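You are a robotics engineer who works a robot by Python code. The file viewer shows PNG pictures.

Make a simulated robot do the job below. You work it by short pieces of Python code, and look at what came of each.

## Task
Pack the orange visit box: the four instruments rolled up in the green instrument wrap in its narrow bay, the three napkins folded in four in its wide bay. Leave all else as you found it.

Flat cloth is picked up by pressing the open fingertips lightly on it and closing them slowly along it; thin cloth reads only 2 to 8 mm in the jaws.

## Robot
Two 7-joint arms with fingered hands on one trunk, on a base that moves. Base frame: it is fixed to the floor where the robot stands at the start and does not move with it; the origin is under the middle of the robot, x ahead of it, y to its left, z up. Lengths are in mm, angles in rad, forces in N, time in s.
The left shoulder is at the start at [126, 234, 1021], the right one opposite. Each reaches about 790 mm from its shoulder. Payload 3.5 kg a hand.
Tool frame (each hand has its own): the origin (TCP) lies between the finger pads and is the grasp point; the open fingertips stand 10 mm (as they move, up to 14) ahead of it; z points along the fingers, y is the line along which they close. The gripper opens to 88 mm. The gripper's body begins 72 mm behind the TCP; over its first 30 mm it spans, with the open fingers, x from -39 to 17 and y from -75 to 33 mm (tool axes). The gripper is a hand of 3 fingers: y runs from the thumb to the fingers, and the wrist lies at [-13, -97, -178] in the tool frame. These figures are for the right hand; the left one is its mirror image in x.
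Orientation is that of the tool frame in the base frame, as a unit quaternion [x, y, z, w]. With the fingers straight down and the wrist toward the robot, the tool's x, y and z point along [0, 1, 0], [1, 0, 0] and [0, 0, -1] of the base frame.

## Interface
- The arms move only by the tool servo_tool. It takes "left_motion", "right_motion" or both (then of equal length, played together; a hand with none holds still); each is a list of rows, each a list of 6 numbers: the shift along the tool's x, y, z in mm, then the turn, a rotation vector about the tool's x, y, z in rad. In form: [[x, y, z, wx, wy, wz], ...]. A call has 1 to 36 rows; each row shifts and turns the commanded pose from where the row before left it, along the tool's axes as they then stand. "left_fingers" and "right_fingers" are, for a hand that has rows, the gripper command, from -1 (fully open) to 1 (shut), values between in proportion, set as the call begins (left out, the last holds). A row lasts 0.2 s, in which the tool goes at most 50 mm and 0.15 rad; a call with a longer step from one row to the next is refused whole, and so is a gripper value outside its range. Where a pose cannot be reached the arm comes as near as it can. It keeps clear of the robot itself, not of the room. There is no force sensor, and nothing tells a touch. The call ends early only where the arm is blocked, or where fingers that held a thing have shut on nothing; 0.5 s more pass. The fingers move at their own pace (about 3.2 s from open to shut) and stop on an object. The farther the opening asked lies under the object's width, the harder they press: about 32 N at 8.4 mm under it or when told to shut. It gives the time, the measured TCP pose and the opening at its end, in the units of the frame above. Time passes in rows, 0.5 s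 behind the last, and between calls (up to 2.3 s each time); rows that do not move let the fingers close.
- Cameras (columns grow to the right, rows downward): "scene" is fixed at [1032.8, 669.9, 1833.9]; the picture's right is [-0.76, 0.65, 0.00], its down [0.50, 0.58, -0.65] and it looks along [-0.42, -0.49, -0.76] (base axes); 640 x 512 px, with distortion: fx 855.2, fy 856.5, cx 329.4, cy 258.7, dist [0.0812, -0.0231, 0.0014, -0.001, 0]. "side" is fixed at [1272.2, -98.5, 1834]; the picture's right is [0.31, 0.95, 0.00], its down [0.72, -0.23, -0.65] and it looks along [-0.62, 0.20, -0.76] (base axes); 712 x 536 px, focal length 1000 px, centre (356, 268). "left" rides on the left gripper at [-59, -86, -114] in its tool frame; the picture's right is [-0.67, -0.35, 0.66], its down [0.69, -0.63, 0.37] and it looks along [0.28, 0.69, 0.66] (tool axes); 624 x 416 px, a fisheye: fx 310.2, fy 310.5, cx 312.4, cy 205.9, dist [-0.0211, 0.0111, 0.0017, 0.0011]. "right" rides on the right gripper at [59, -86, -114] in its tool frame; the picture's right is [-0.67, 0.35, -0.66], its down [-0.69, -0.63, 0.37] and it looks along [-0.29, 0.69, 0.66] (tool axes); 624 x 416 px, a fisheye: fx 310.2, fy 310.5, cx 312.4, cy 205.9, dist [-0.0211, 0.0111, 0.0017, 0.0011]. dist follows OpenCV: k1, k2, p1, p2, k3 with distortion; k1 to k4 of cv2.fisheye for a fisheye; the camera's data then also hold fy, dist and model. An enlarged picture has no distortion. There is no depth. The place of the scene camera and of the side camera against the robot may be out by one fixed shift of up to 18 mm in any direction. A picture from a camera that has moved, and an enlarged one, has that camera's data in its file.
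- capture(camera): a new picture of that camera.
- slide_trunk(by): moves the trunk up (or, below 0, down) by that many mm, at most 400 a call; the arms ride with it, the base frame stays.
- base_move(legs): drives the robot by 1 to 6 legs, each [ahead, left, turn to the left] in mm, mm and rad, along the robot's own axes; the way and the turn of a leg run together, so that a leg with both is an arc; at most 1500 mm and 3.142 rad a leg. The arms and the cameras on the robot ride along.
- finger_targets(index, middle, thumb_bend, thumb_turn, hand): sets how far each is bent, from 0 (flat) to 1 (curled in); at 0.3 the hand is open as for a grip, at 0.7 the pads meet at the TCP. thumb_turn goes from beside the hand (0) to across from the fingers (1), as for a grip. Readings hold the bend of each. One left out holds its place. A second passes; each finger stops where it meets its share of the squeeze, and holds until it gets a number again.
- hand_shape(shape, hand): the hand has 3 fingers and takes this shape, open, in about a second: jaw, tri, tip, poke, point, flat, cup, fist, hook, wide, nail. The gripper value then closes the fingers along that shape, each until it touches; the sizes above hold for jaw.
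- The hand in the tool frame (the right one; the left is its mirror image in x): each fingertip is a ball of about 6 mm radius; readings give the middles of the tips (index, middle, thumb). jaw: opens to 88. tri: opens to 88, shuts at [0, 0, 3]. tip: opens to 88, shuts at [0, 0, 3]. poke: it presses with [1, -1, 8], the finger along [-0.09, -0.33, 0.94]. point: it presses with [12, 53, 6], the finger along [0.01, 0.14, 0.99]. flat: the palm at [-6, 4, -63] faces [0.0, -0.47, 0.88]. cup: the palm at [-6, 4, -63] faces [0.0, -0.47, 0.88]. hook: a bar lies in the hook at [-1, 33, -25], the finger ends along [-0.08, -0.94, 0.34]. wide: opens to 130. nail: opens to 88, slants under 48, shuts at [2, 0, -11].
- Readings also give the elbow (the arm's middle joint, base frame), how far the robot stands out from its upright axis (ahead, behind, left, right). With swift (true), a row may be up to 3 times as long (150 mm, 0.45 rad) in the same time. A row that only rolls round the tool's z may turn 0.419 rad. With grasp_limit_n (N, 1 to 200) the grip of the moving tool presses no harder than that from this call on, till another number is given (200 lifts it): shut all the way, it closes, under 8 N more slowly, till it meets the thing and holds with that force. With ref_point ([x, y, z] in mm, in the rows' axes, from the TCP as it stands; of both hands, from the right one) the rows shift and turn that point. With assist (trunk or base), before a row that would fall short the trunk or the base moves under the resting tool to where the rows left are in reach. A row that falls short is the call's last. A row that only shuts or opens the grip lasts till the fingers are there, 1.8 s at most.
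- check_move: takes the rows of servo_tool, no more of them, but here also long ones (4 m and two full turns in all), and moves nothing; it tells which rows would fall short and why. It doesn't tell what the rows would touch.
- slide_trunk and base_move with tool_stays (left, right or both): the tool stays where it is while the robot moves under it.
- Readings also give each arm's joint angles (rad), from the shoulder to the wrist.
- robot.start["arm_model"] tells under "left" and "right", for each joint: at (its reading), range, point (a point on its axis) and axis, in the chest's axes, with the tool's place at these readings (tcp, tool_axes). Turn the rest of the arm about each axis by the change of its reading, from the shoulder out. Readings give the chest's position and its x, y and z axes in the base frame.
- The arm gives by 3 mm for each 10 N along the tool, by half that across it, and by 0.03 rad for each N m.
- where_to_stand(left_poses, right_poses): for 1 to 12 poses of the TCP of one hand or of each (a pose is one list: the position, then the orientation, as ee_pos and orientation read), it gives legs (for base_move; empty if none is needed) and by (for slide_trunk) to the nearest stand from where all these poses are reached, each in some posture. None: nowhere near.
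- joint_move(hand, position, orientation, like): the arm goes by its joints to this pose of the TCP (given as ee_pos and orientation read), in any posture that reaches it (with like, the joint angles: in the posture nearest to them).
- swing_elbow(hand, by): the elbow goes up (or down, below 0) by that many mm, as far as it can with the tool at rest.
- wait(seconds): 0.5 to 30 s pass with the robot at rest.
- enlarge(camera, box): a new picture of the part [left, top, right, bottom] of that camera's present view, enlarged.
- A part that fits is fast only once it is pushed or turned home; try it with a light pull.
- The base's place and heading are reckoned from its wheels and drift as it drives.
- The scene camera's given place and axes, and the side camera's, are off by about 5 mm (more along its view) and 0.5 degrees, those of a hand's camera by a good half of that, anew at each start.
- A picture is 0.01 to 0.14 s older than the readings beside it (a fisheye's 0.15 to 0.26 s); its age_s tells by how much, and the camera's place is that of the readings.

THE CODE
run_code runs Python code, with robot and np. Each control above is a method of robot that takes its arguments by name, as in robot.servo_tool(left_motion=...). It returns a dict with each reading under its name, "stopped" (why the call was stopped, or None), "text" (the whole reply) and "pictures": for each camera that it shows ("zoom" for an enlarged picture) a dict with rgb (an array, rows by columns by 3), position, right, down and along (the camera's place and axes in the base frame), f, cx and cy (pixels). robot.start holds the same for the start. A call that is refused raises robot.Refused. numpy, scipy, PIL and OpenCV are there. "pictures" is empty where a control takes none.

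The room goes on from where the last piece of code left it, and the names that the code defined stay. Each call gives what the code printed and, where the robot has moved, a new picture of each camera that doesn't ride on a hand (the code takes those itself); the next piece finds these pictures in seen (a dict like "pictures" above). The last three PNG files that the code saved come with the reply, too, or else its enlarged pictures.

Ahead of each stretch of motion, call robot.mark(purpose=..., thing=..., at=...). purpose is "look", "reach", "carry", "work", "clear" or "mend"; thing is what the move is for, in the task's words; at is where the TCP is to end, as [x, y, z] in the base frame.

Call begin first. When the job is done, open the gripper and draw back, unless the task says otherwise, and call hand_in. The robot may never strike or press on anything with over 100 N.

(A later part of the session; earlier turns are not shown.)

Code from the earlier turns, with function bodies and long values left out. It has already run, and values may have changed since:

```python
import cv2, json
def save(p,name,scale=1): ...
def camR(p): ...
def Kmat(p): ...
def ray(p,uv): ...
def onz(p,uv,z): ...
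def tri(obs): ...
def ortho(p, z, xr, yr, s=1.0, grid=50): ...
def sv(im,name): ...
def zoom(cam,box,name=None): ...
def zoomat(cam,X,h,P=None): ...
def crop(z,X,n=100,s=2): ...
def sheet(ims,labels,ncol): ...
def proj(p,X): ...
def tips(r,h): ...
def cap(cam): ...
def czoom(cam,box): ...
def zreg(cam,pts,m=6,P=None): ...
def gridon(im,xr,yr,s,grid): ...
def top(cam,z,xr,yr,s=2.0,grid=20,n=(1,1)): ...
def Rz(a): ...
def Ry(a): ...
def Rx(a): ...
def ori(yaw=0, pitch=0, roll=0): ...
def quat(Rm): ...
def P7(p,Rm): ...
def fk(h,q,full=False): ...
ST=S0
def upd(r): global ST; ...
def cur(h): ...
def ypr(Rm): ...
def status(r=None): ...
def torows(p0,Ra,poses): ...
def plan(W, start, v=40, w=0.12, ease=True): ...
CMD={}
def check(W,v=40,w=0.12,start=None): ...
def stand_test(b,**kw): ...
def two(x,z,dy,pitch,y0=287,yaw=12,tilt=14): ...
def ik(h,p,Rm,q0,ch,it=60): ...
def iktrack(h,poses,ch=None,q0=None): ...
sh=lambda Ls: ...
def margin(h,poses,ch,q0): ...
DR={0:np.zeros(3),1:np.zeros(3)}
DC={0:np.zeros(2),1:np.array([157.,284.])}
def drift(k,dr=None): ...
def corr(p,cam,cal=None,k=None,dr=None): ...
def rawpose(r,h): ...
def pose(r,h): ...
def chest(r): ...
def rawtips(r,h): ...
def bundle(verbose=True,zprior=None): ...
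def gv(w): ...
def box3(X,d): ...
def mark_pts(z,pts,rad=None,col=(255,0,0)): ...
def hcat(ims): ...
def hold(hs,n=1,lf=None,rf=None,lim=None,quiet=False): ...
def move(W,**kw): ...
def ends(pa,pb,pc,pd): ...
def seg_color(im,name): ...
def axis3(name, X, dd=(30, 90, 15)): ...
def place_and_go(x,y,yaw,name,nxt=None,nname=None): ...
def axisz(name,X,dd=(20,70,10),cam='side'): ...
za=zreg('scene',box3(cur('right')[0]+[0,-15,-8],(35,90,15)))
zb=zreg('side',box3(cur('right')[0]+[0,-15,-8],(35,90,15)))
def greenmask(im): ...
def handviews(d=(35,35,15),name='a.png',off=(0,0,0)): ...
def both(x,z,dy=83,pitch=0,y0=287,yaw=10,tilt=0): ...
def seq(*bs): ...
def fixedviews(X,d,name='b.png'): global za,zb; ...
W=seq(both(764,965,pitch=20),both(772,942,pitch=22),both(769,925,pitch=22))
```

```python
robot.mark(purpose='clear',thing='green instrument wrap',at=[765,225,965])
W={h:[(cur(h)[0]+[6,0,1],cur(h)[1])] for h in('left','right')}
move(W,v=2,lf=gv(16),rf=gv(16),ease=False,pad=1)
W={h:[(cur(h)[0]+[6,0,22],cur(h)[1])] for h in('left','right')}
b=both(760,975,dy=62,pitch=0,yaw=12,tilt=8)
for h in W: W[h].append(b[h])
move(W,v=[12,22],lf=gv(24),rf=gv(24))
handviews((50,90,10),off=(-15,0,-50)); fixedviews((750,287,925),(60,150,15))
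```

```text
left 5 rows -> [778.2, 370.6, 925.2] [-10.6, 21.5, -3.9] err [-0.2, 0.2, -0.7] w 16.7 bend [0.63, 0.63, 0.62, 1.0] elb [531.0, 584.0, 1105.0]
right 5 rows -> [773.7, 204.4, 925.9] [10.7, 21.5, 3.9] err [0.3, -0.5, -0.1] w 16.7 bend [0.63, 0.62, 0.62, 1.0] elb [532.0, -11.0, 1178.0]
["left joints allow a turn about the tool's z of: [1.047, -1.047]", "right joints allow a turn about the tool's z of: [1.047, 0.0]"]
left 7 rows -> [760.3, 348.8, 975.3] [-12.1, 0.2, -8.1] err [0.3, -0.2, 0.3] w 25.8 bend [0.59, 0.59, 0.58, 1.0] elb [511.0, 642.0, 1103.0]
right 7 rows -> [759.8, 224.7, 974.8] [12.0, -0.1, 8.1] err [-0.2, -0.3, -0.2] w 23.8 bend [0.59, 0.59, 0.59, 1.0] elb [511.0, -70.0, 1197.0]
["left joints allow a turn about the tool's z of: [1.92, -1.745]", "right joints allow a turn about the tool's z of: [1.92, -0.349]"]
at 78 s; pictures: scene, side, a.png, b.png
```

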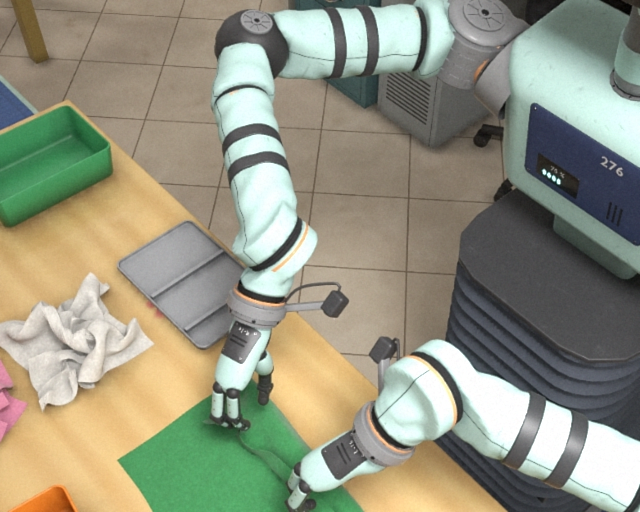

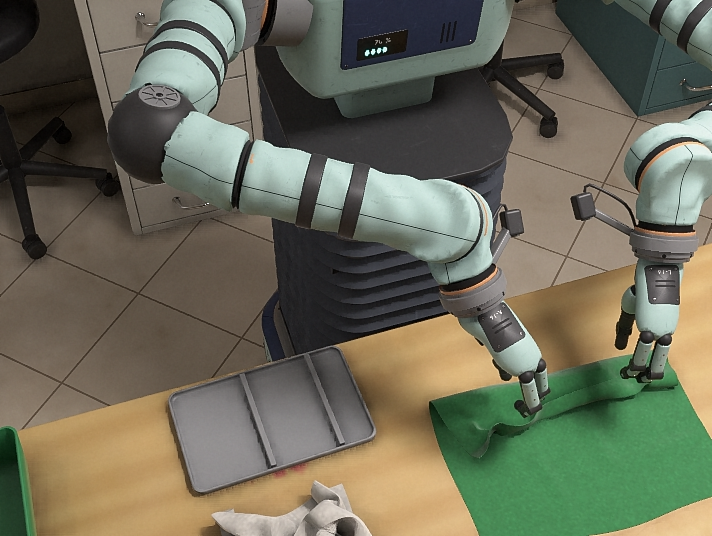

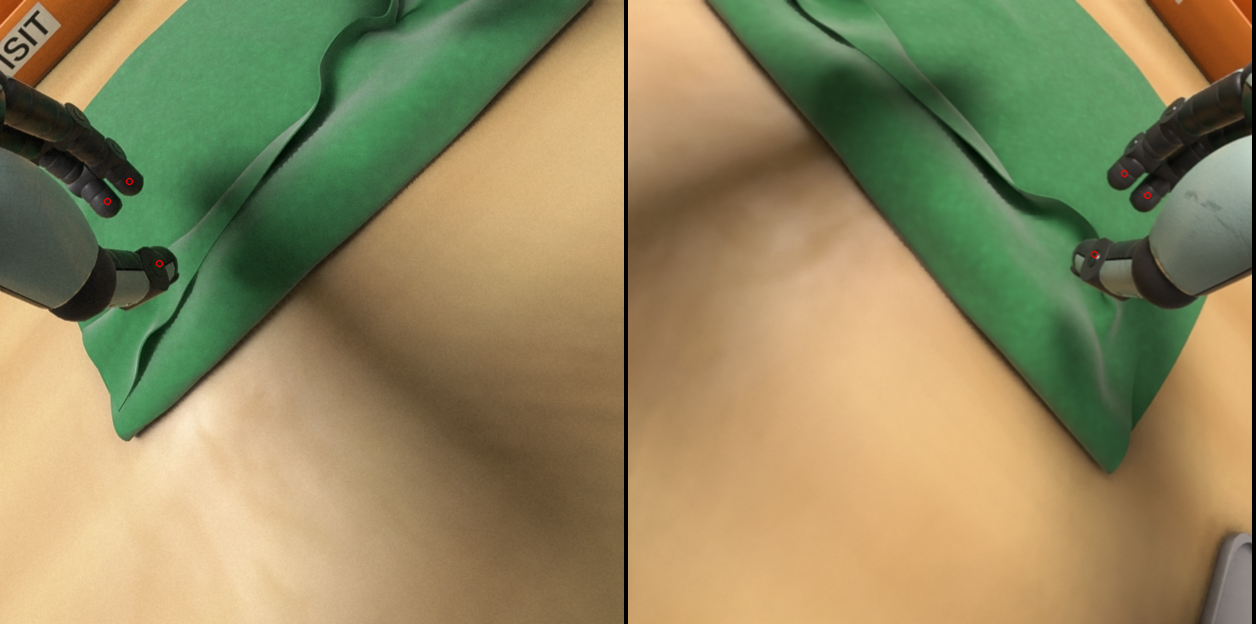

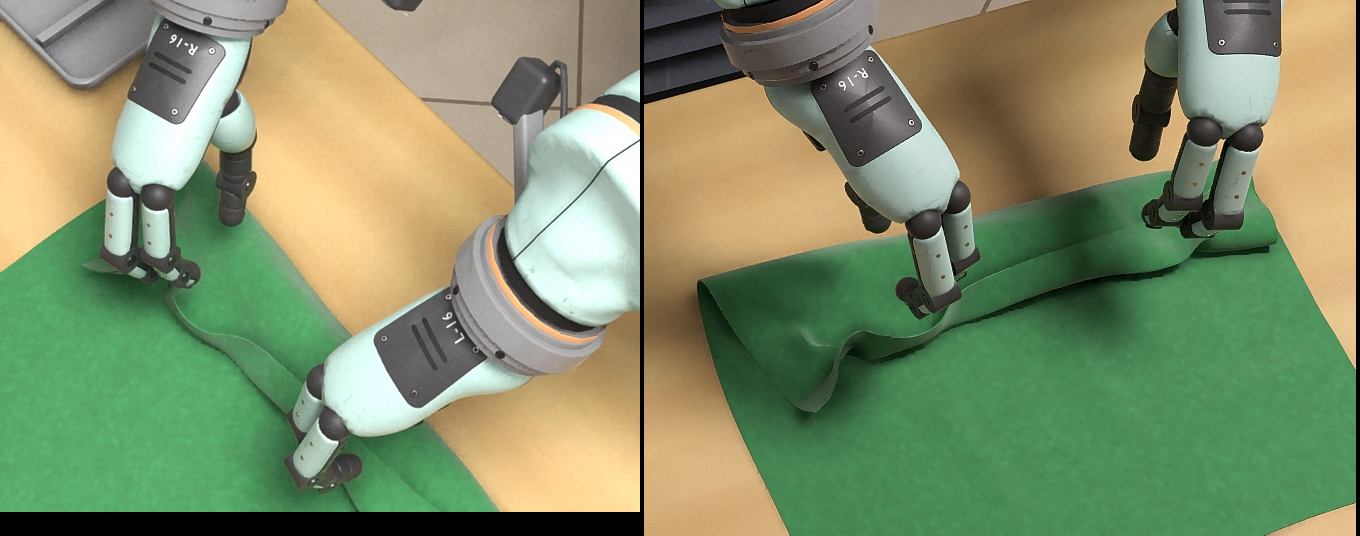

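```python
sv(np.vstack([hcat([top('side',920,(690,820),(120,450),2,20),top('scene',920,(690,820),(120,450),2,20)]),hcat([top('left',920,(690,820),(120,450),2,20,(1,2)),top('right',920,(690,820),(120,450),2,20,(1,2))])]),'a.png')
for dy,yaw,tilt in((42,10,16),(40,0,26),(36,14,18)):
    bs=[both(738,950,dy,-35,yaw=yaw,tilt=tilt),both(738,922,dy,-35,yaw=yaw,tilt=tilt),both(730,935,dy,0,yaw=yaw,tilt=tilt),both(720,930,dy,45,yaw=yaw,tilt=tilt)]
    print(dy,yaw,tilt,check(seq(*bs)))
iktrack('left',[b['left'] for b in bs]); iktrack('right',[b['right'] for b in bs])
```

```text
42 10 16 right hand would fall short: row 1, 2, 3 (row 1: joint 5 at its end (1 is at the shoulder); short by 17.0 mm and 0.262 rad; another posture of the arm reaches the last pose; with assist the robot looks for a place from which the rows are in reach)
left fingertips at the last pose, as now bent (base frame): [[728.0, 321.0, 917.0], [727.0, 334.0, 913.0], [703.0, 332.0, 941.0]]
right fingertips at the last pose, as now bent (base frame): [[727.0, 254.0, 918.0], [726.0, 241.0, 913.0], [702.0, 243.0, 943.0]]
40 0 26 right hand would fall short: row 1, 2, 3 (row 1: joint 5 at its end (1 is at the shoulder); short by 19.0 mm and 0.332 rad; another posture of the arm reaches the last pose; with assist the robot looks for a place from which the rows are in reach)
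left fingertips at the last pose, as now bent (base frame): [[729.0, 321.0, 917.0], [725.0, 334.0, 913.0], [703.0, 326.0, 942.0]]
right fingertips at the last pose, as now bent (base frame): [[729.0, 253.0, 917.0], [724.0, 241.0, 913.0], [702.0, 248.0, 943.0]]
36 14 18 right hand would fall short: row 1, 2, 3 (row 1: joint 5 at its end (1 is at the shoulder); short by 17.0 mm and 0.244 rad; another posture of the arm reaches the last pose; with assist the robot looks for a place from which the rows are in reach)
left fingertips at the last pose, as now bent (base frame): [[727.0, 313.0, 918.0], [727.0, 326.0, 913.0], [703.0, 327.0, 941.0]]
right fingertips at the last pose, as now bent (base frame): [[727.0, 262.0, 918.0], [726.0, 249.0, 913.0], [702.0, 248.0, 942.0]]
left [738, 323, 950] [-16.9, -33.8, -8.4] [1.01, 0.77, -0.9, 1.98, 0.45, -1.12, 1.52] err 0.0 elb [463.0, 671.0, 1001.0]
left [738, 323, 922] [-16.9, -33.8, -8.4] [0.94, 0.74, -0.9, 1.94, 0.36, -1.07, 1.49] err 0.0 elb [452.0, 667.0, 980.0]
left [730, 323, 935] [-14.0, 0.0, -18.0] [1.25, 0.78, -0.93, 1.71, 1.35, -1.31, 1.38] err 0.0 elb [500.0, 652.0, 1060.0]
left [720, 323, 930] [-19.4, 43.3, -31.6] [1.41, 0.46, -0.79, 0.91, 2.18, -1.99, 1.33] err 0.0 elb [533.0, 552.0, 1072.0]
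right [738, 251, 950] [16.9, -33.8, 8.4] [2.16, 0.7, -2.29, 2.06, -2.86, 1.17, -0.85] err 94.5 elb [511.0, 1.0, 1274.0]
right [738, 251, 922] [16.9, -33.8, 8.4] [2.43, 0.06, -2.57, 2.0, -2.86, 1.21, -0.0] err 61.2 elb [468.0, 194.0, 1289.0]
right [730, 251, 935] [14.0, 0.0, 18.0] [2.01, 0.82, -2.0, 1.7, -2.05, 0.51, -1.76] err 0.0 elb [512.0, -41.0, 1247.0]
right [720, 251, 930] [19.4, 43.3, 31.6] [1.66, 0.56, -1.43, 0.89, -1.51, 1.6, -3.0] err 0.2 elb [541.0, 10.0, 1137.0]
at 78 s; pictures: scene, side, a.png
```

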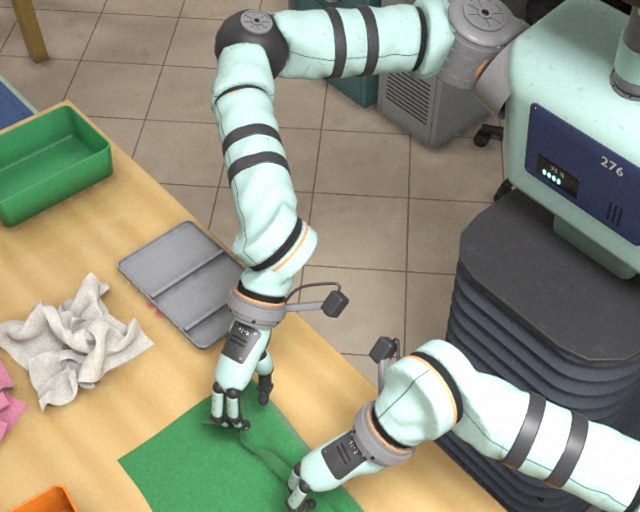

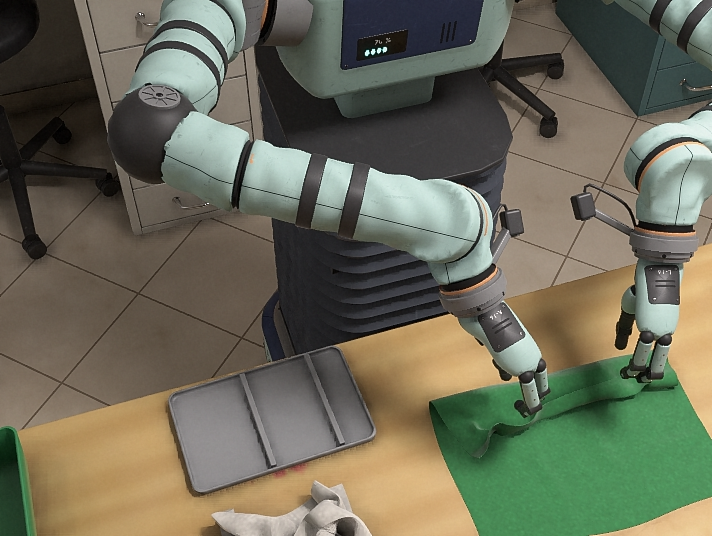

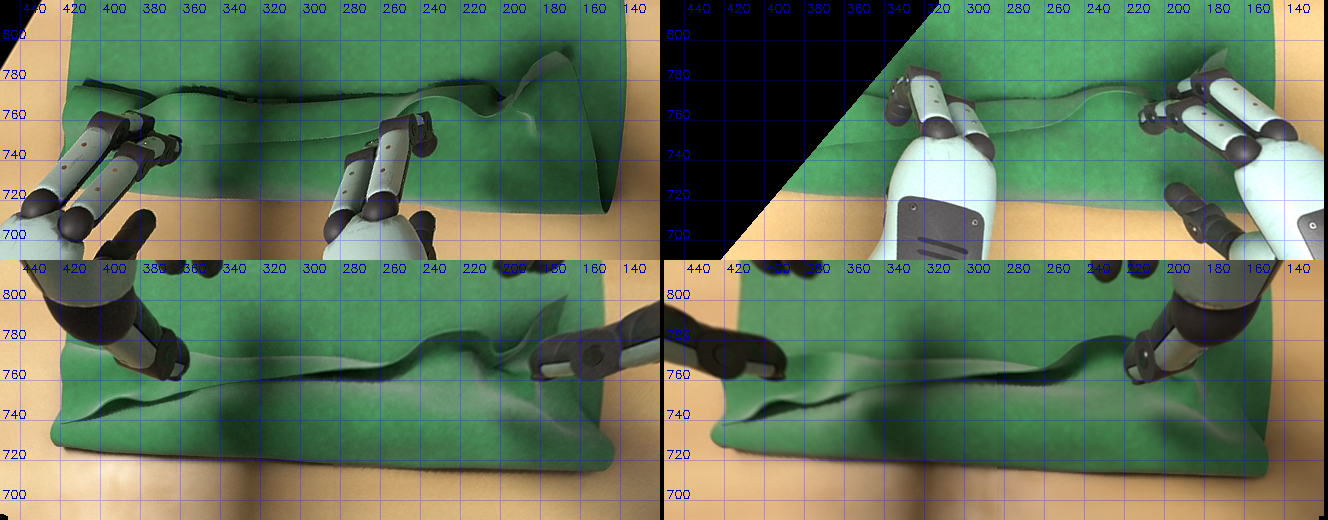

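```python
robot.mark(purpose='reach',thing='green instrument wrap',at=[830,225,975])
# features that stay put, for the drift
pr_=cap('right'); pl_=cap('left')
im=top('right',910.7,(840,940),(120,450),3,0,(1,2)); sv(gridon(im,(840,940),(120,450),3,20),'a.png')
upd(robot.base_move(legs=[[70,0,0]])); CMD.clear()
KS=2; DC[2]=np.array(ST['robot x, y, heading'][:2]); DR[2]=DR[1].copy(); status()
def tipsheet(hs=('right',),name='c.png'):
    global ZT_
    ZT_={}
    for h in hs:
        for i in (0,2):
            for cam in('scene','side'):
                X=tips(ST,h)[i]; z=zoomat(cam,X,50,cap(cam))
                if z is not None: ZT_[h+str(i),cam]=(z,)+crop(corr(z,cam),X,100,1)
    k=list(ZT_); sv(sheet([cv2.circle(ZT_[j][1].copy(),(100,100),26,(255,0,0),1) for j in k],k,4),name)
tipsheet(('left','right'))
im=top('right',910.7,(840,940),(120,450),3,0,(1,2)); im2=top('left',910.7,(840,940),(120,450),3,0,(1,2)); sv(np.vstack([gridon(im,(840,940),(120,450),3,20),gridon(im2,(840,940),(120,450),3,20)]),'b.png')
```

```text
left [831.2, 348.4, 975.3] [-12.1, 0.4, -8.1] w 25.8 bend [0.59, 0.59, 0.58, 1.0] elb [582.0, 642.0, 1103.0]
right [830.7, 224.4, 975.0] [12.2, -0.0, 8.0] w 23.8 bend [0.59, 0.59, 0.59, 1.0] elb [581.0, -70.0, 1197.0]
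t 79.9 stopped None base [231.3, 283.6, -0.004] chest [251.8, 283.1, 1130.9]
at 80 s; pictures: scene, side, a.png, c.png, b.png
```

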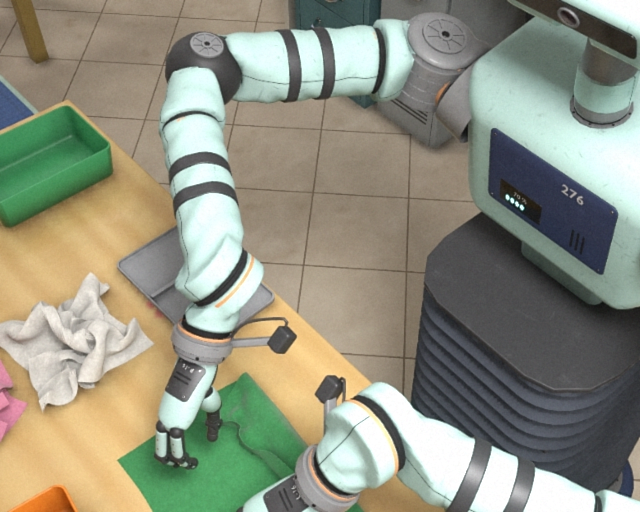

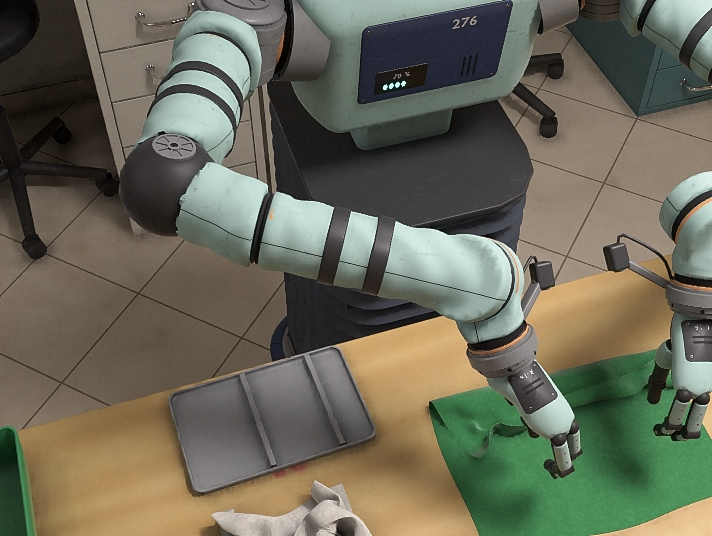

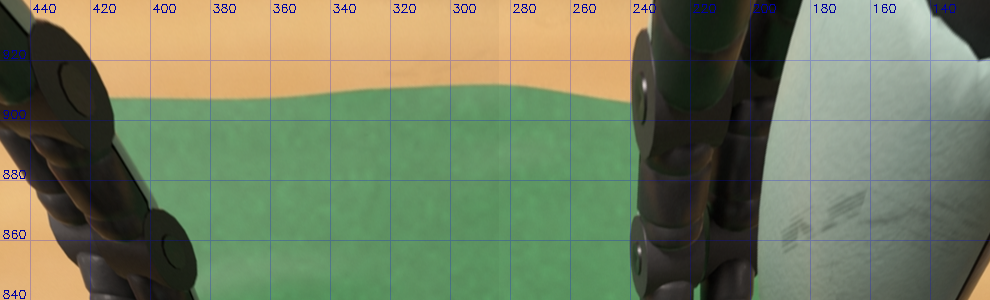

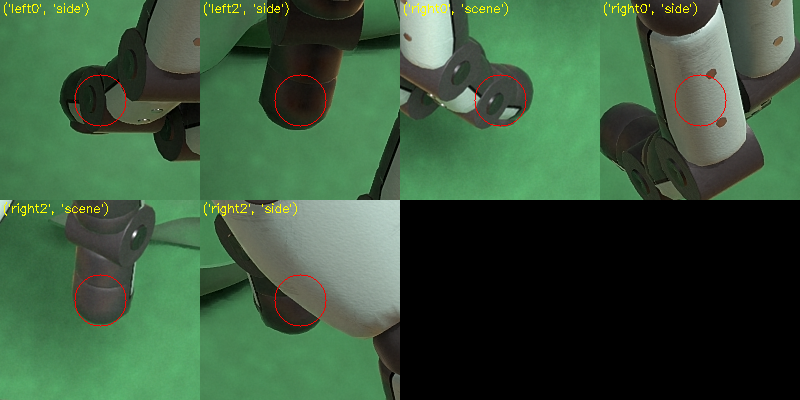

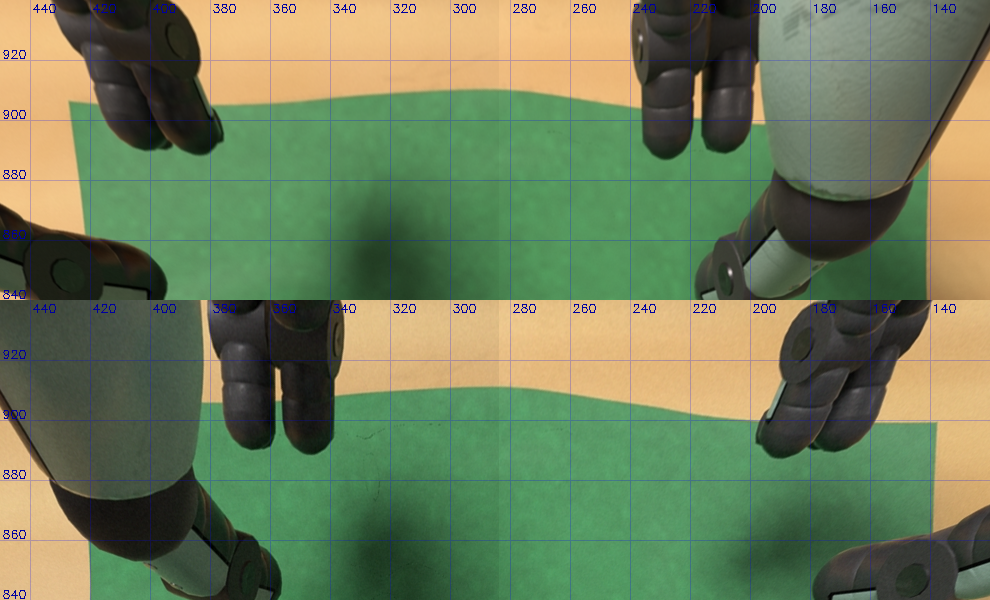

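```python
DR[2]=np.array([4.0,-1.4,0.0005])
robot.mark(purpose='reach',thing='green instrument wrap',at=[878,202,920])
OL=ori(-10,0); OR=ori(10,0)
W=dict(left=[((880,369,945),OL),((883.5,371,927),OL)],right=[((875,204,945),OR),((878,202,927),OR)])
move(W,v=[22,10])
move(dict(left=[((883.5,371,919.6),OL)],right=[((878,202,919.2),OR)]),v=4)
def pinch(hs,shift,lim=16,n=5,pad=2):
    a={}
    for h in hs:
        s=shift[h] if isinstance(shift,dict) else shift
        a[h+'_motion']=[[0,s/n,0,0,0,0]]*n+[[0.]*6]*pad; a[h+'_fingers']=1
        if h in CMD: CMD[h]=(CMD[h][0]+CMD[h][1][:,1]*s,CMD[h][1])
    r=upd(robot.servo_tool(**a,grasp_limit_n=lim))
    for h in hs: print(h,'pinch',cur(h)[0].round(1).tolist(),'w',r[h+'_width'],'bend',list(r[h+'_bend']),np.array(r[h+'_fingertips']).tolist(),r['stopped'])
handviews(name='c.png')
```

```text
left 6 rows -> [883.1, 370.8, 926.8] [-9.9, 0.0, 0.2] err [-0.4, -0.2, -0.2] w 25.8 bend [0.59, 0.59, 0.58, 1.0] elb [590.0, 614.0, 1087.0]
right 6 rows -> [877.7, 201.7, 927.0] [9.9, 0.2, 0.0] err [-0.3, -0.3, 0.0] w 23.8 bend [0.59, 0.59, 0.59, 1.0] elb [595.0, -39.0, 1176.0]
["left joints allow a turn about the tool's z of: [1.396, -1.396]", "right joints allow a turn about the tool's z of: [1.396, -0.349]"]
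left 2 rows -> [883.7, 371.3, 920.7] [-9.9, -0.1, 0.1] err [0.2, 0.3, 1.1] w 25.8 bend [0.59, 0.59, 0.58, 1.0] elb [589.0, 614.0, 1084.0]
right 2 rows -> [878.7, 202.5, 920.6] [9.9, 0.2, 0.0] err [0.7, 0.5, 1.4] w 23.8 bend [0.59, 0.59, 0.59, 1.0] elb [596.0, -38.0, 1172.0]
["left joints allow a turn about the tool's z of: [1.396, -1.396]", "right joints allow a turn about the tool's z of: [1.571, -0.349]"]
at 82 s; pictures: scene, side, c.png
```

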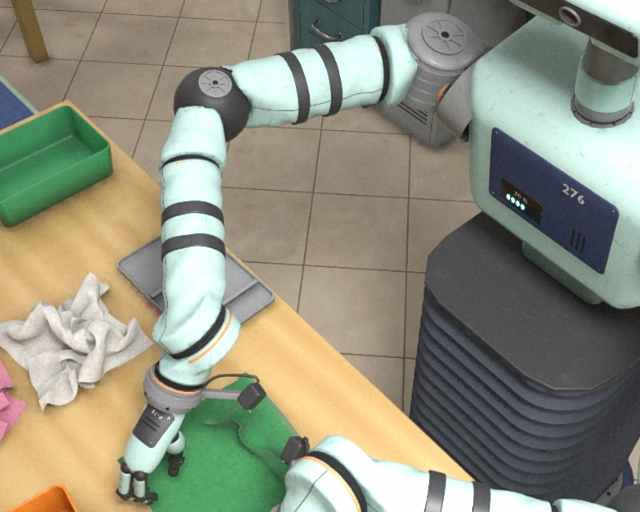

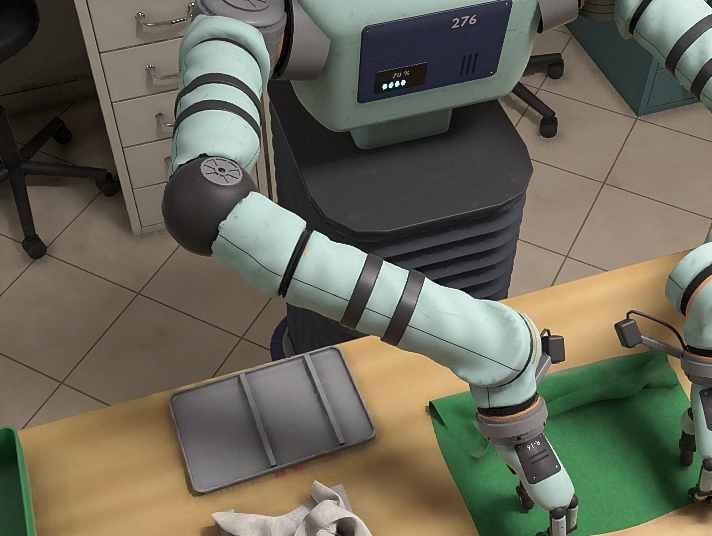

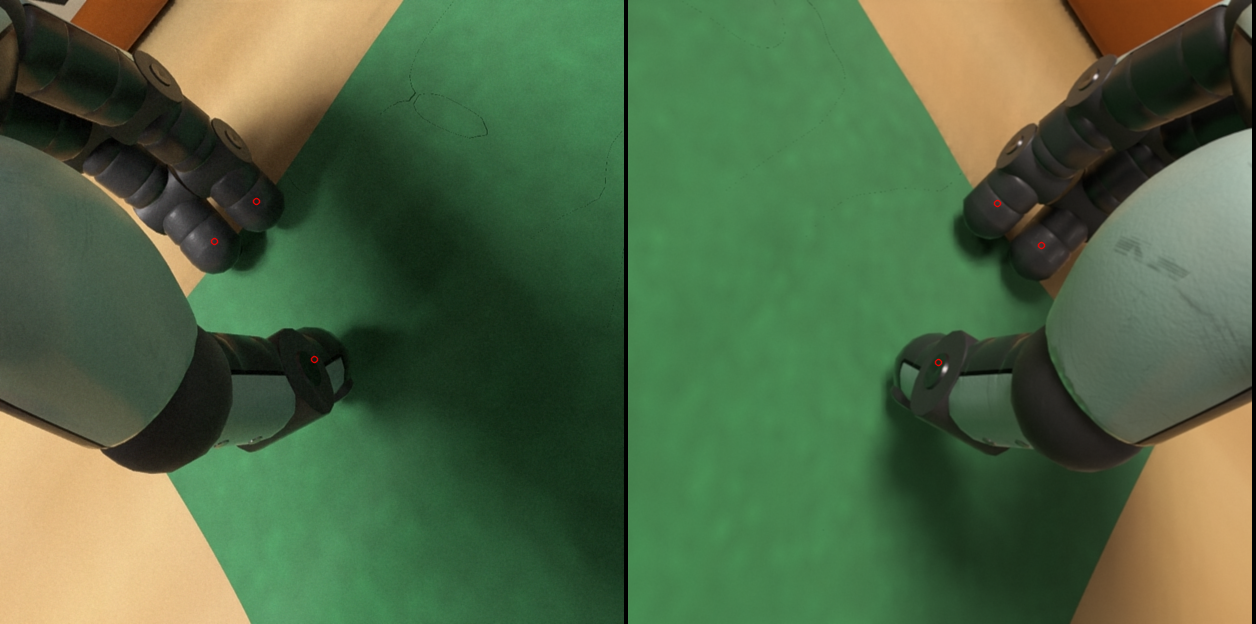

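```python
robot.mark(purpose='work',thing='green instrument wrap',at=[830,204,975])
pinch(['left','right'],-11)
handviews((40,50,15),name='c.png')
def off(W,dl=(0,0,0),dr=(0,0,0)):
    return {h:[(np.array(p,float)+np.array(dl if h=='left' else dr),A) for p,A in W[h]] for h in W}
move(off(seq(both(865,932),both(850,955)),(3,0,0),(-2,0,0)),v=10,usecmd=True)
handviews((50,60,25),off=(0,0,-15))
```

```text
left pinch [871.9, 372.5, 921.5] w 0.0 bend [0.7, 0.71, 0.7, 1.0] [[-5.6, 1.4, 2.8], [10.2, -1.0, 3.6], [-0.1, -4.8, 4.1]] None
right pinch [867.5, 201.3, 921.0] w 0.0 bend [0.7, 0.71, 0.7, 1.0] [[7.1, 1.1, 3.4], [-10.9, 0.1, 3.1], [-0.6, -5.2, 2.9]] None
left 6 rows -> [853.4, 370.8, 955.4] [-9.9, -0.2, 0.0] err [0.4, 0.8, 0.4] w 0.0 bend [0.69, 0.72, 0.7, 1.0] elb [585.0, 633.0, 1100.0]
right 6 rows -> [848.3, 204.1, 954.9] [10.0, -0.0, 0.2] err [0.3, 0.1, -0.1] w 0.0 bend [0.71, 0.7, 0.7, 1.0] elb [587.0, -55.0, 1200.0]
["left joints allow a turn about the tool's z of: [1.745, -1.745]", "right joints allow a turn about the tool's z of: [1.745, -0.349]"]
at 87 s; pictures: scene, side, c.png, a.png
```

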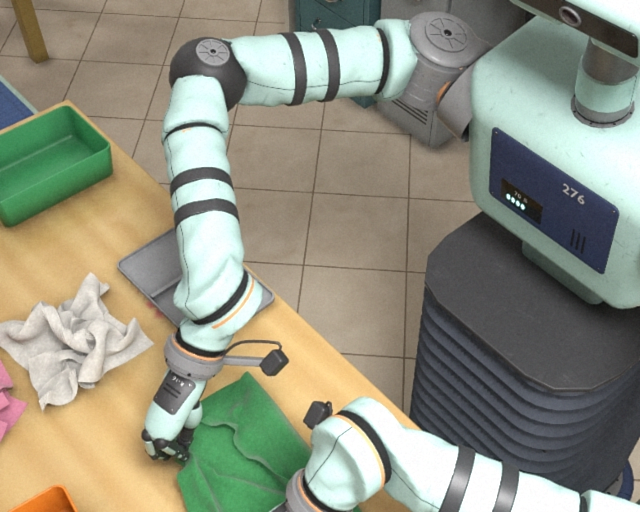

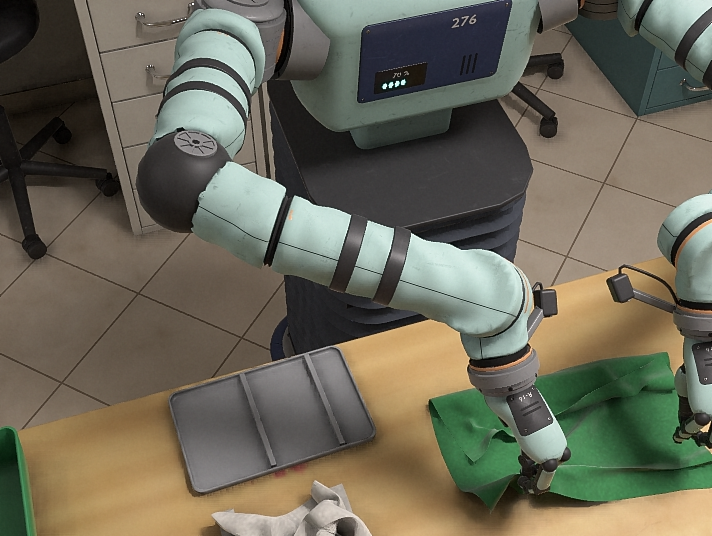

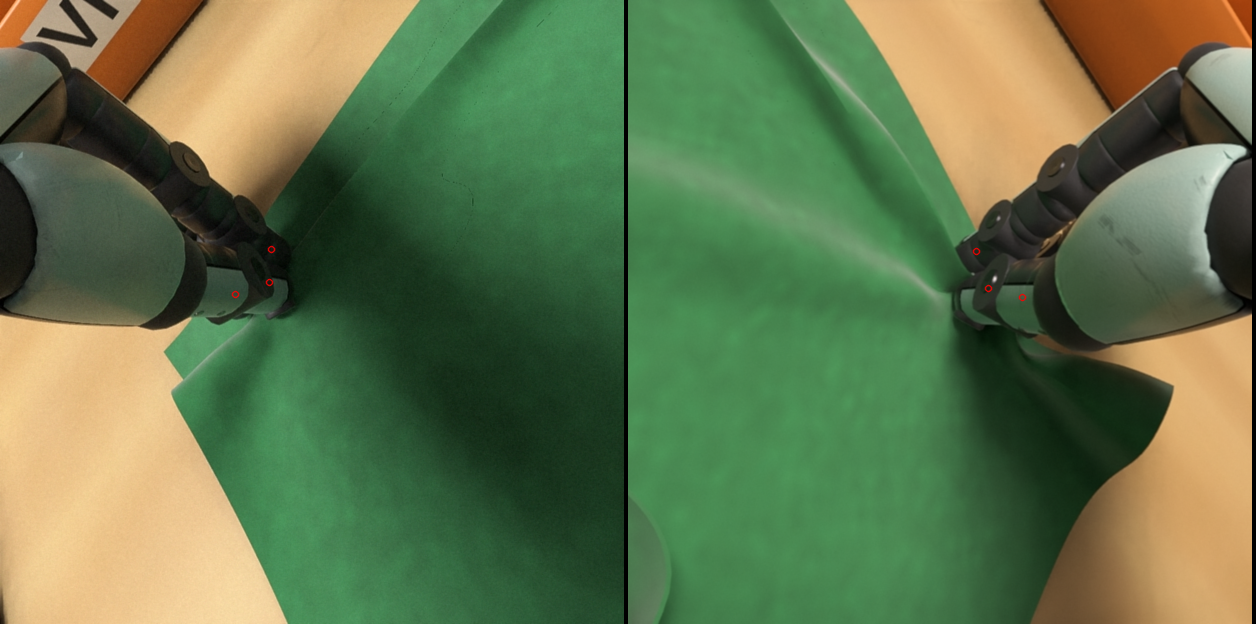

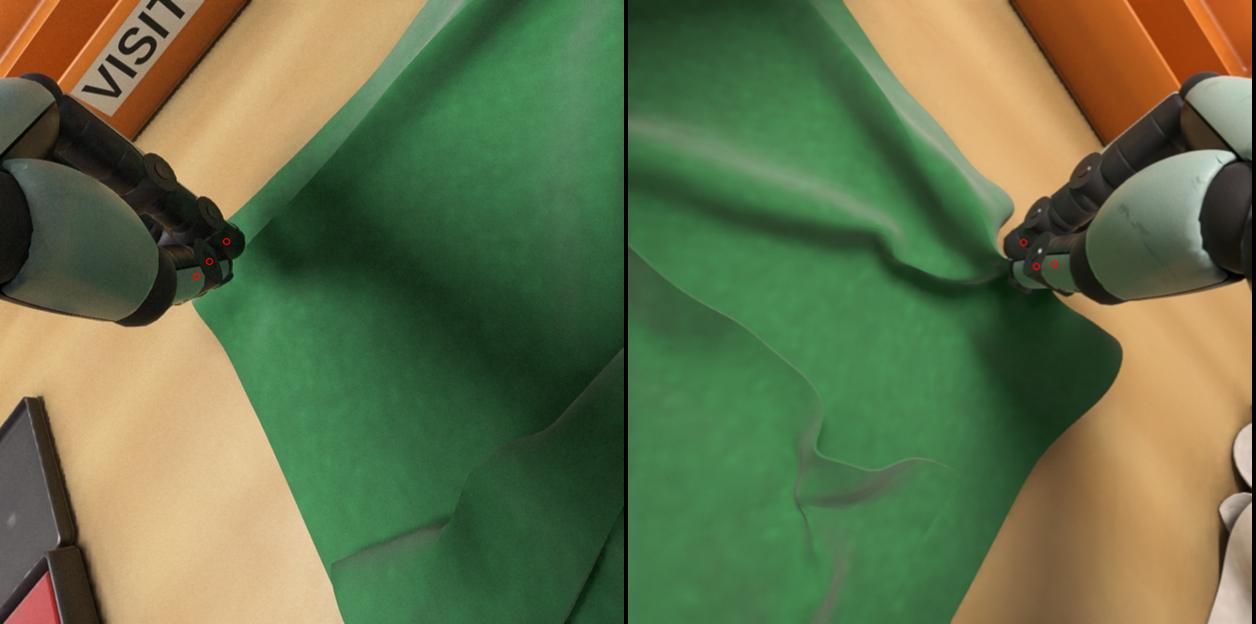

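```python
robot.mark(purpose='work',thing='green instrument wrap',at=[762,204,1013])
move(off(seq(both(812,998,pitch=-3),both(765,1014,pitch=-5)),(3,0,0),(-2,0,0)),v=12)
handviews((50,80,30),off=(-10,0,-65)); fixedviews((750,287,950),(50,150,40))
```

```text
left 10 rows -> [768.2, 369.8, 1014.2] [-10.0, -4.8, 0.7] err [0.2, -0.2, 0.2] w 0.0 bend [0.7, 0.71, 0.73, 1.0] elb [569.0, 671.0, 1137.0]
right 10 rows -> [762.5, 204.4, 1013.6] [10.1, -5.1, -0.9] err [-0.5, 0.4, -0.4] w 0.0 bend [0.71, 0.7, 0.7, 1.0] elb [556.0, -89.0, 1249.0]
["left joints allow a turn about the tool's z of: [2.269, -1.745]", "right joints allow a turn about the tool's z of: [5.76, -0.698]"]
at 90 s; pictures: scene, side, a.png, b.png
```

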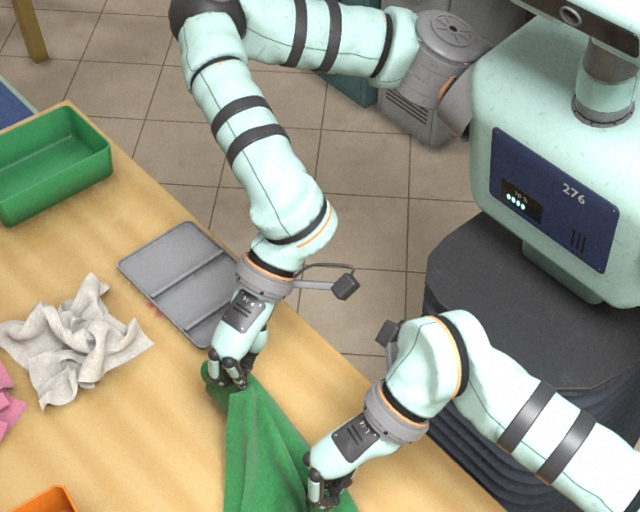

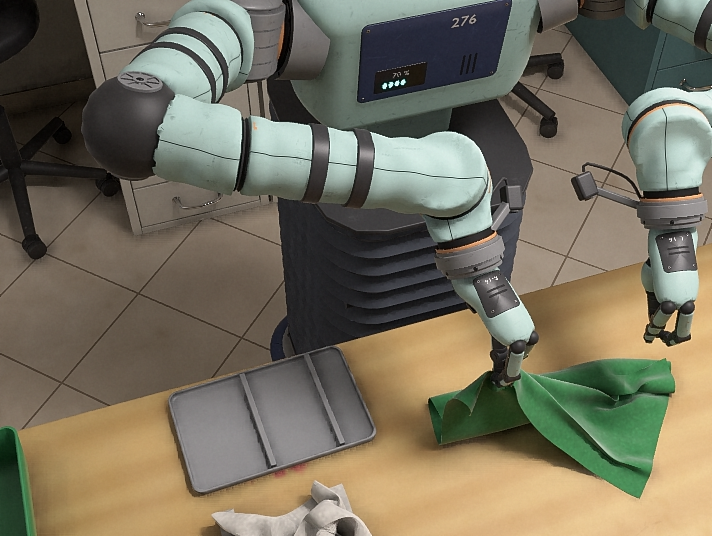

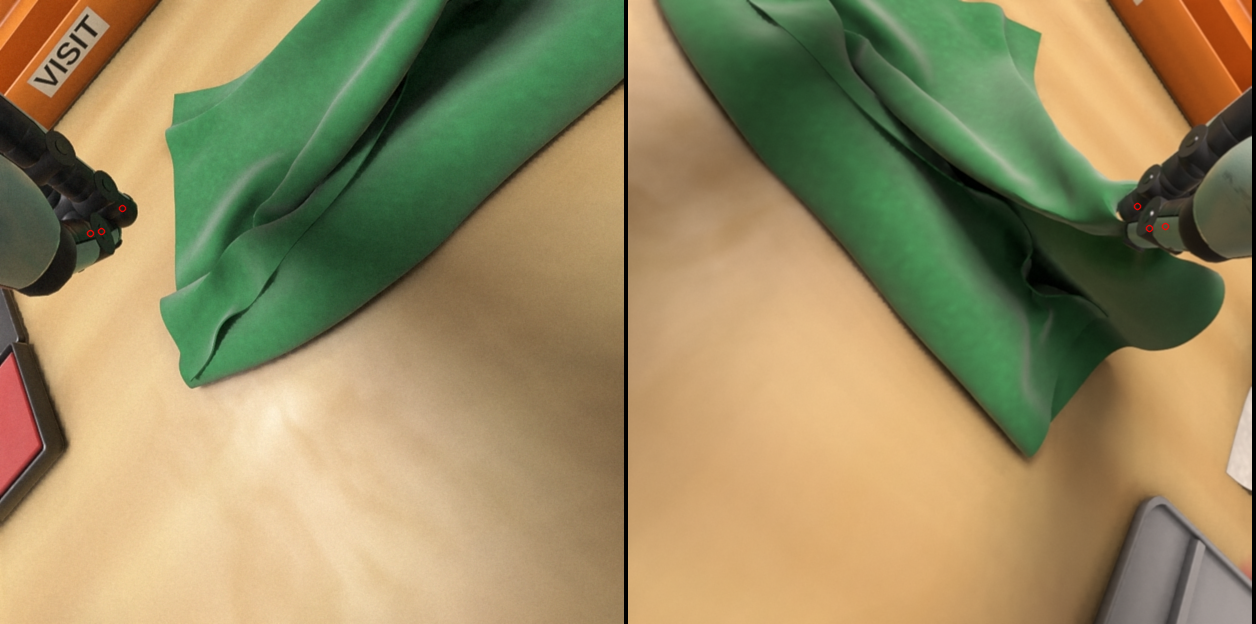

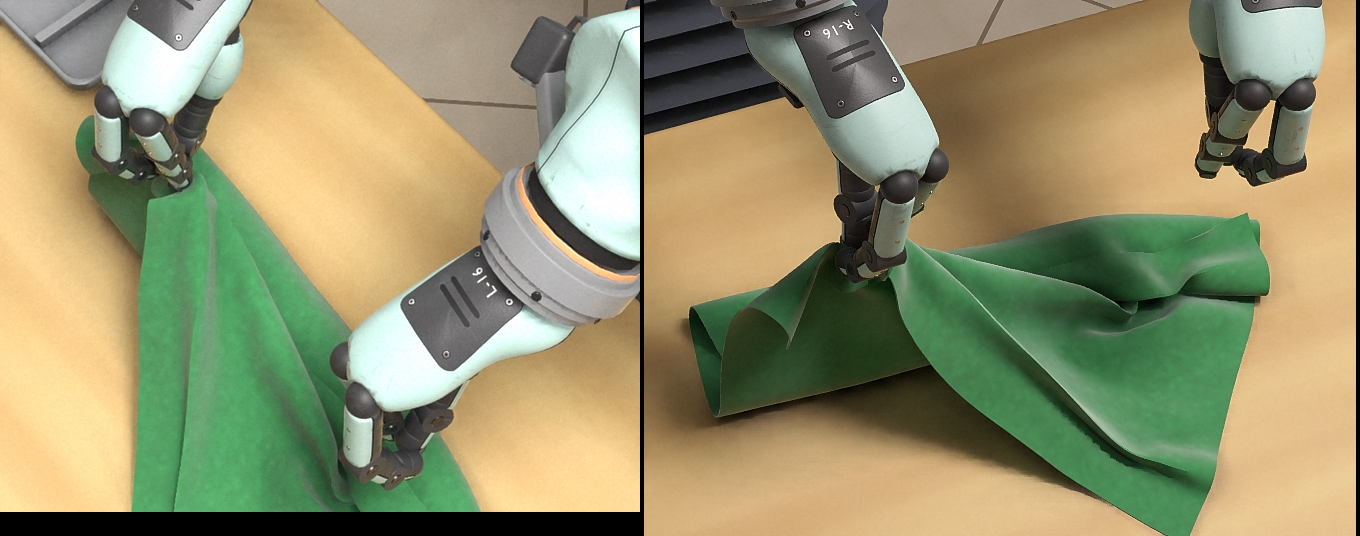

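```python
for h in('left','right'): print(np.array(ST[h+'_fingertips']).tolist())
sv(hcat([top('side',912,(700,900),(230,450),3,20),top('left',912,(700,900),(230,450),3,20,(2,2))]),'a.png')
sv(top('right',912,(700,900),(230,450),3,20,(2,2)),'b.png')
```

```text
[[-7.1, 0.0, 3.0], [9.7, 1.9, 3.9], [2.6, -3.6, -0.4]]
[[5.2, -0.6, 3.0], [-9.8, 2.5, 4.8], [-2.9, -4.5, 2.5]]
at 90 s; pictures: a.png, b.png
```

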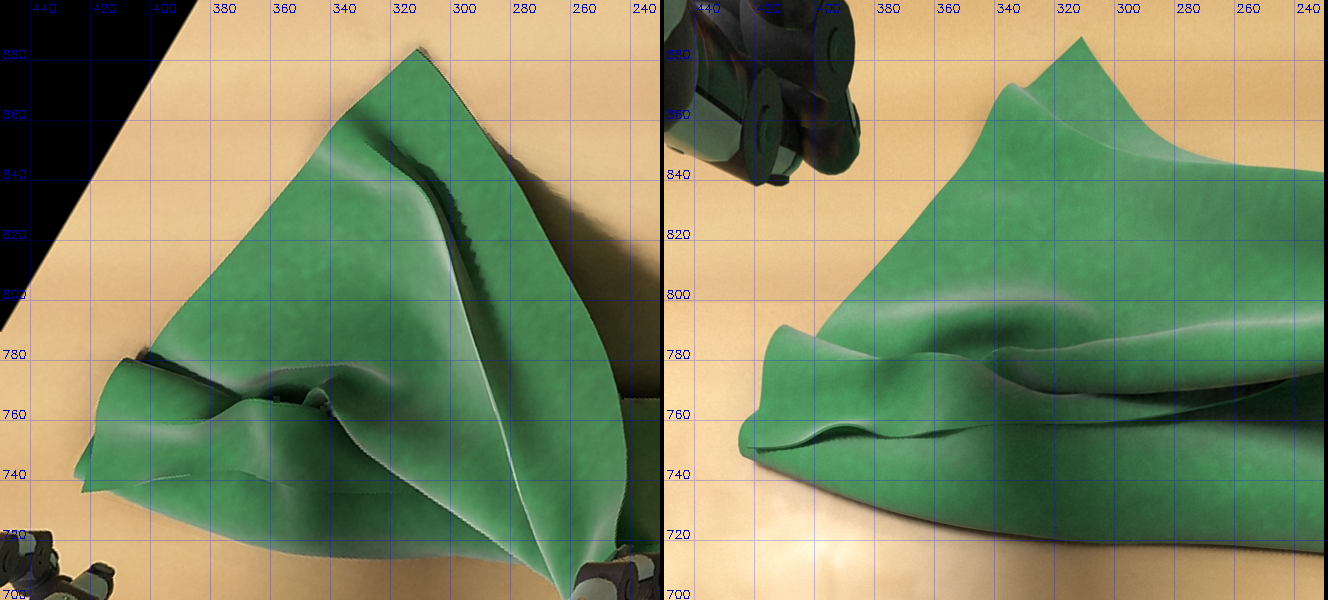

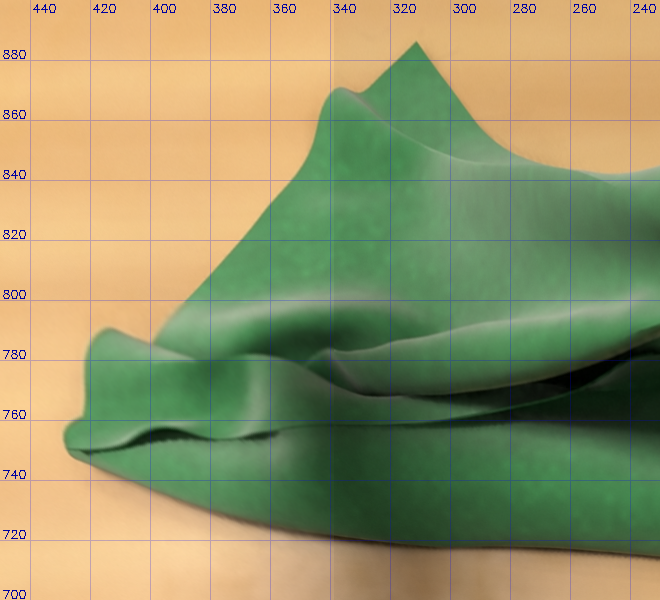

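```python
robot.mark(purpose='mend',thing='green instrument wrap',at=[844,321,920])
OL=ori(-25,2)
W=dict(left=[((825,335,975),OL),((844,321,932),OL)])
move(W,chk=True)
move(W,v=[22,14],lf=gv(32))
move(dict(left=[((844,321,919.5),OL)]),v=5)
print(tips(ST,'left').round(1).tolist())
handviews((40,45,15),name='a.png')
```

```text
5 rows; every row is in reach
left fingertips at the last pose, as now bent (base frame): [[837.0, 315.0, 929.0], [846.0, 330.0, 929.0], [838.0, 324.0, 932.0]]
left 9 rows -> [843.6, 320.1, 931.9] [-25.3, 1.8, -0.1] err [-0.4, -0.9, -0.1] w 33.0 bend [0.56, 0.55, 0.55, 1.0] elb [592.0, 604.0, 1082.0]
["left joints allow a turn about the tool's z of: [1.396, -1.047]"]
left 4 rows -> [844.1, 321.2, 921.2] [-24.7, 1.7, -0.0] err [0.1, 0.2, 1.7] w 33.3 bend [0.56, 0.56, 0.55, 1.0] elb [591.0, 604.0, 1076.0]
["left joints allow a turn about the tool's z of: [1.396, -1.047]"]
[[861.3, 307.6, 918.3], [867.6, 320.4, 917.9], [823.5, 330.9, 919.4]]
at 94 s; pictures: scene, side, a.png
```

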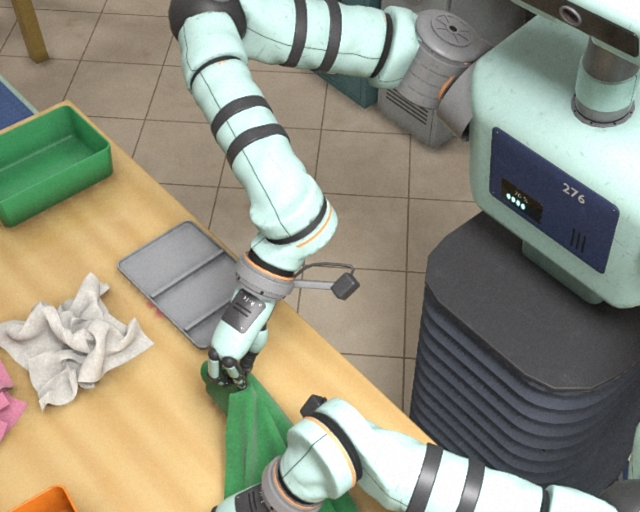

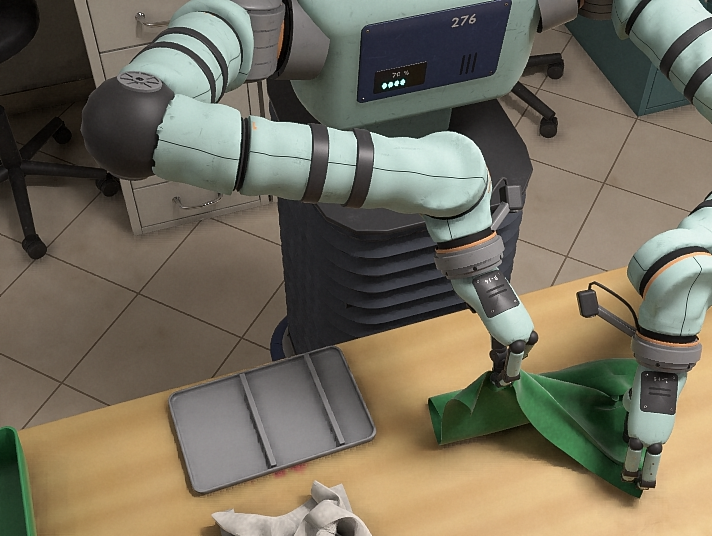

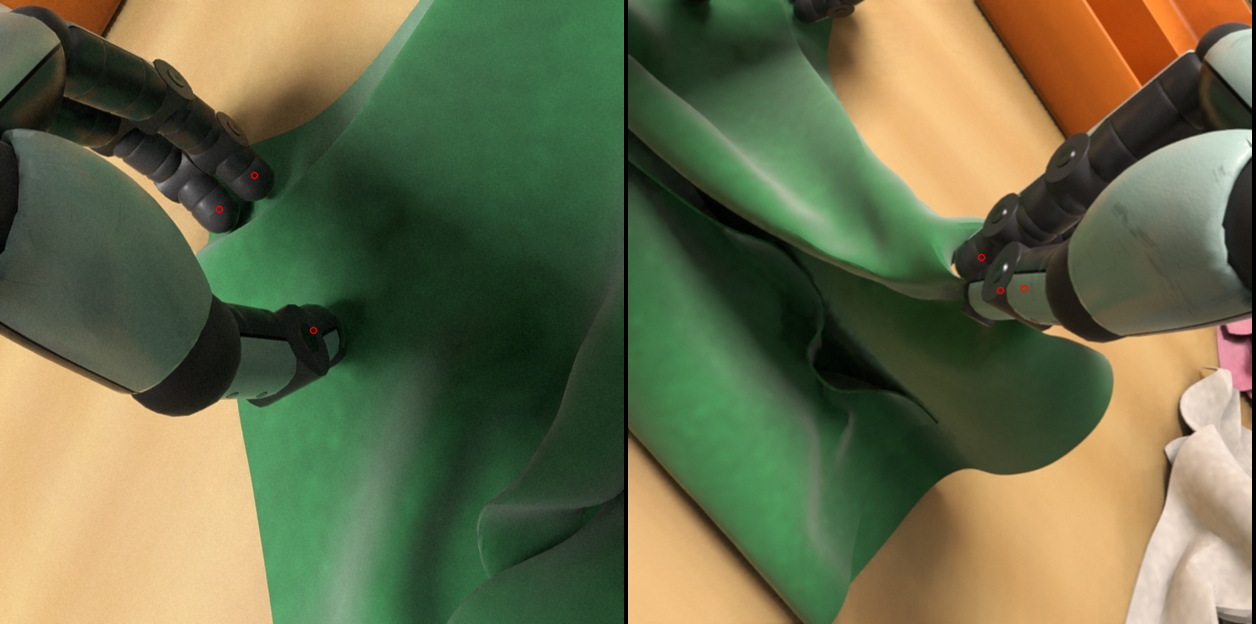

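```python
hold(['left'],1,lf=1,lim=7)
handviews((30,35,15),name='a.png')
fixedviews((840,320,925),(40,50,15))if False else None
z=zreg('side',box3((840,320,925),(40,50,15))); sv(z['rgb'],'b.png')
```

```text
left grip [844.1, 321.3, 921.9] w 0.0 bend [0.67, 0.71, 0.7, 1.0] tips [[-5.3, 4.3, 3.6], [9.1, 1.6, 4.0], [0.4, -6.4, 4.1]] t 95.9 None
at 96 s; pictures: scene, side, a.png, b.png
```

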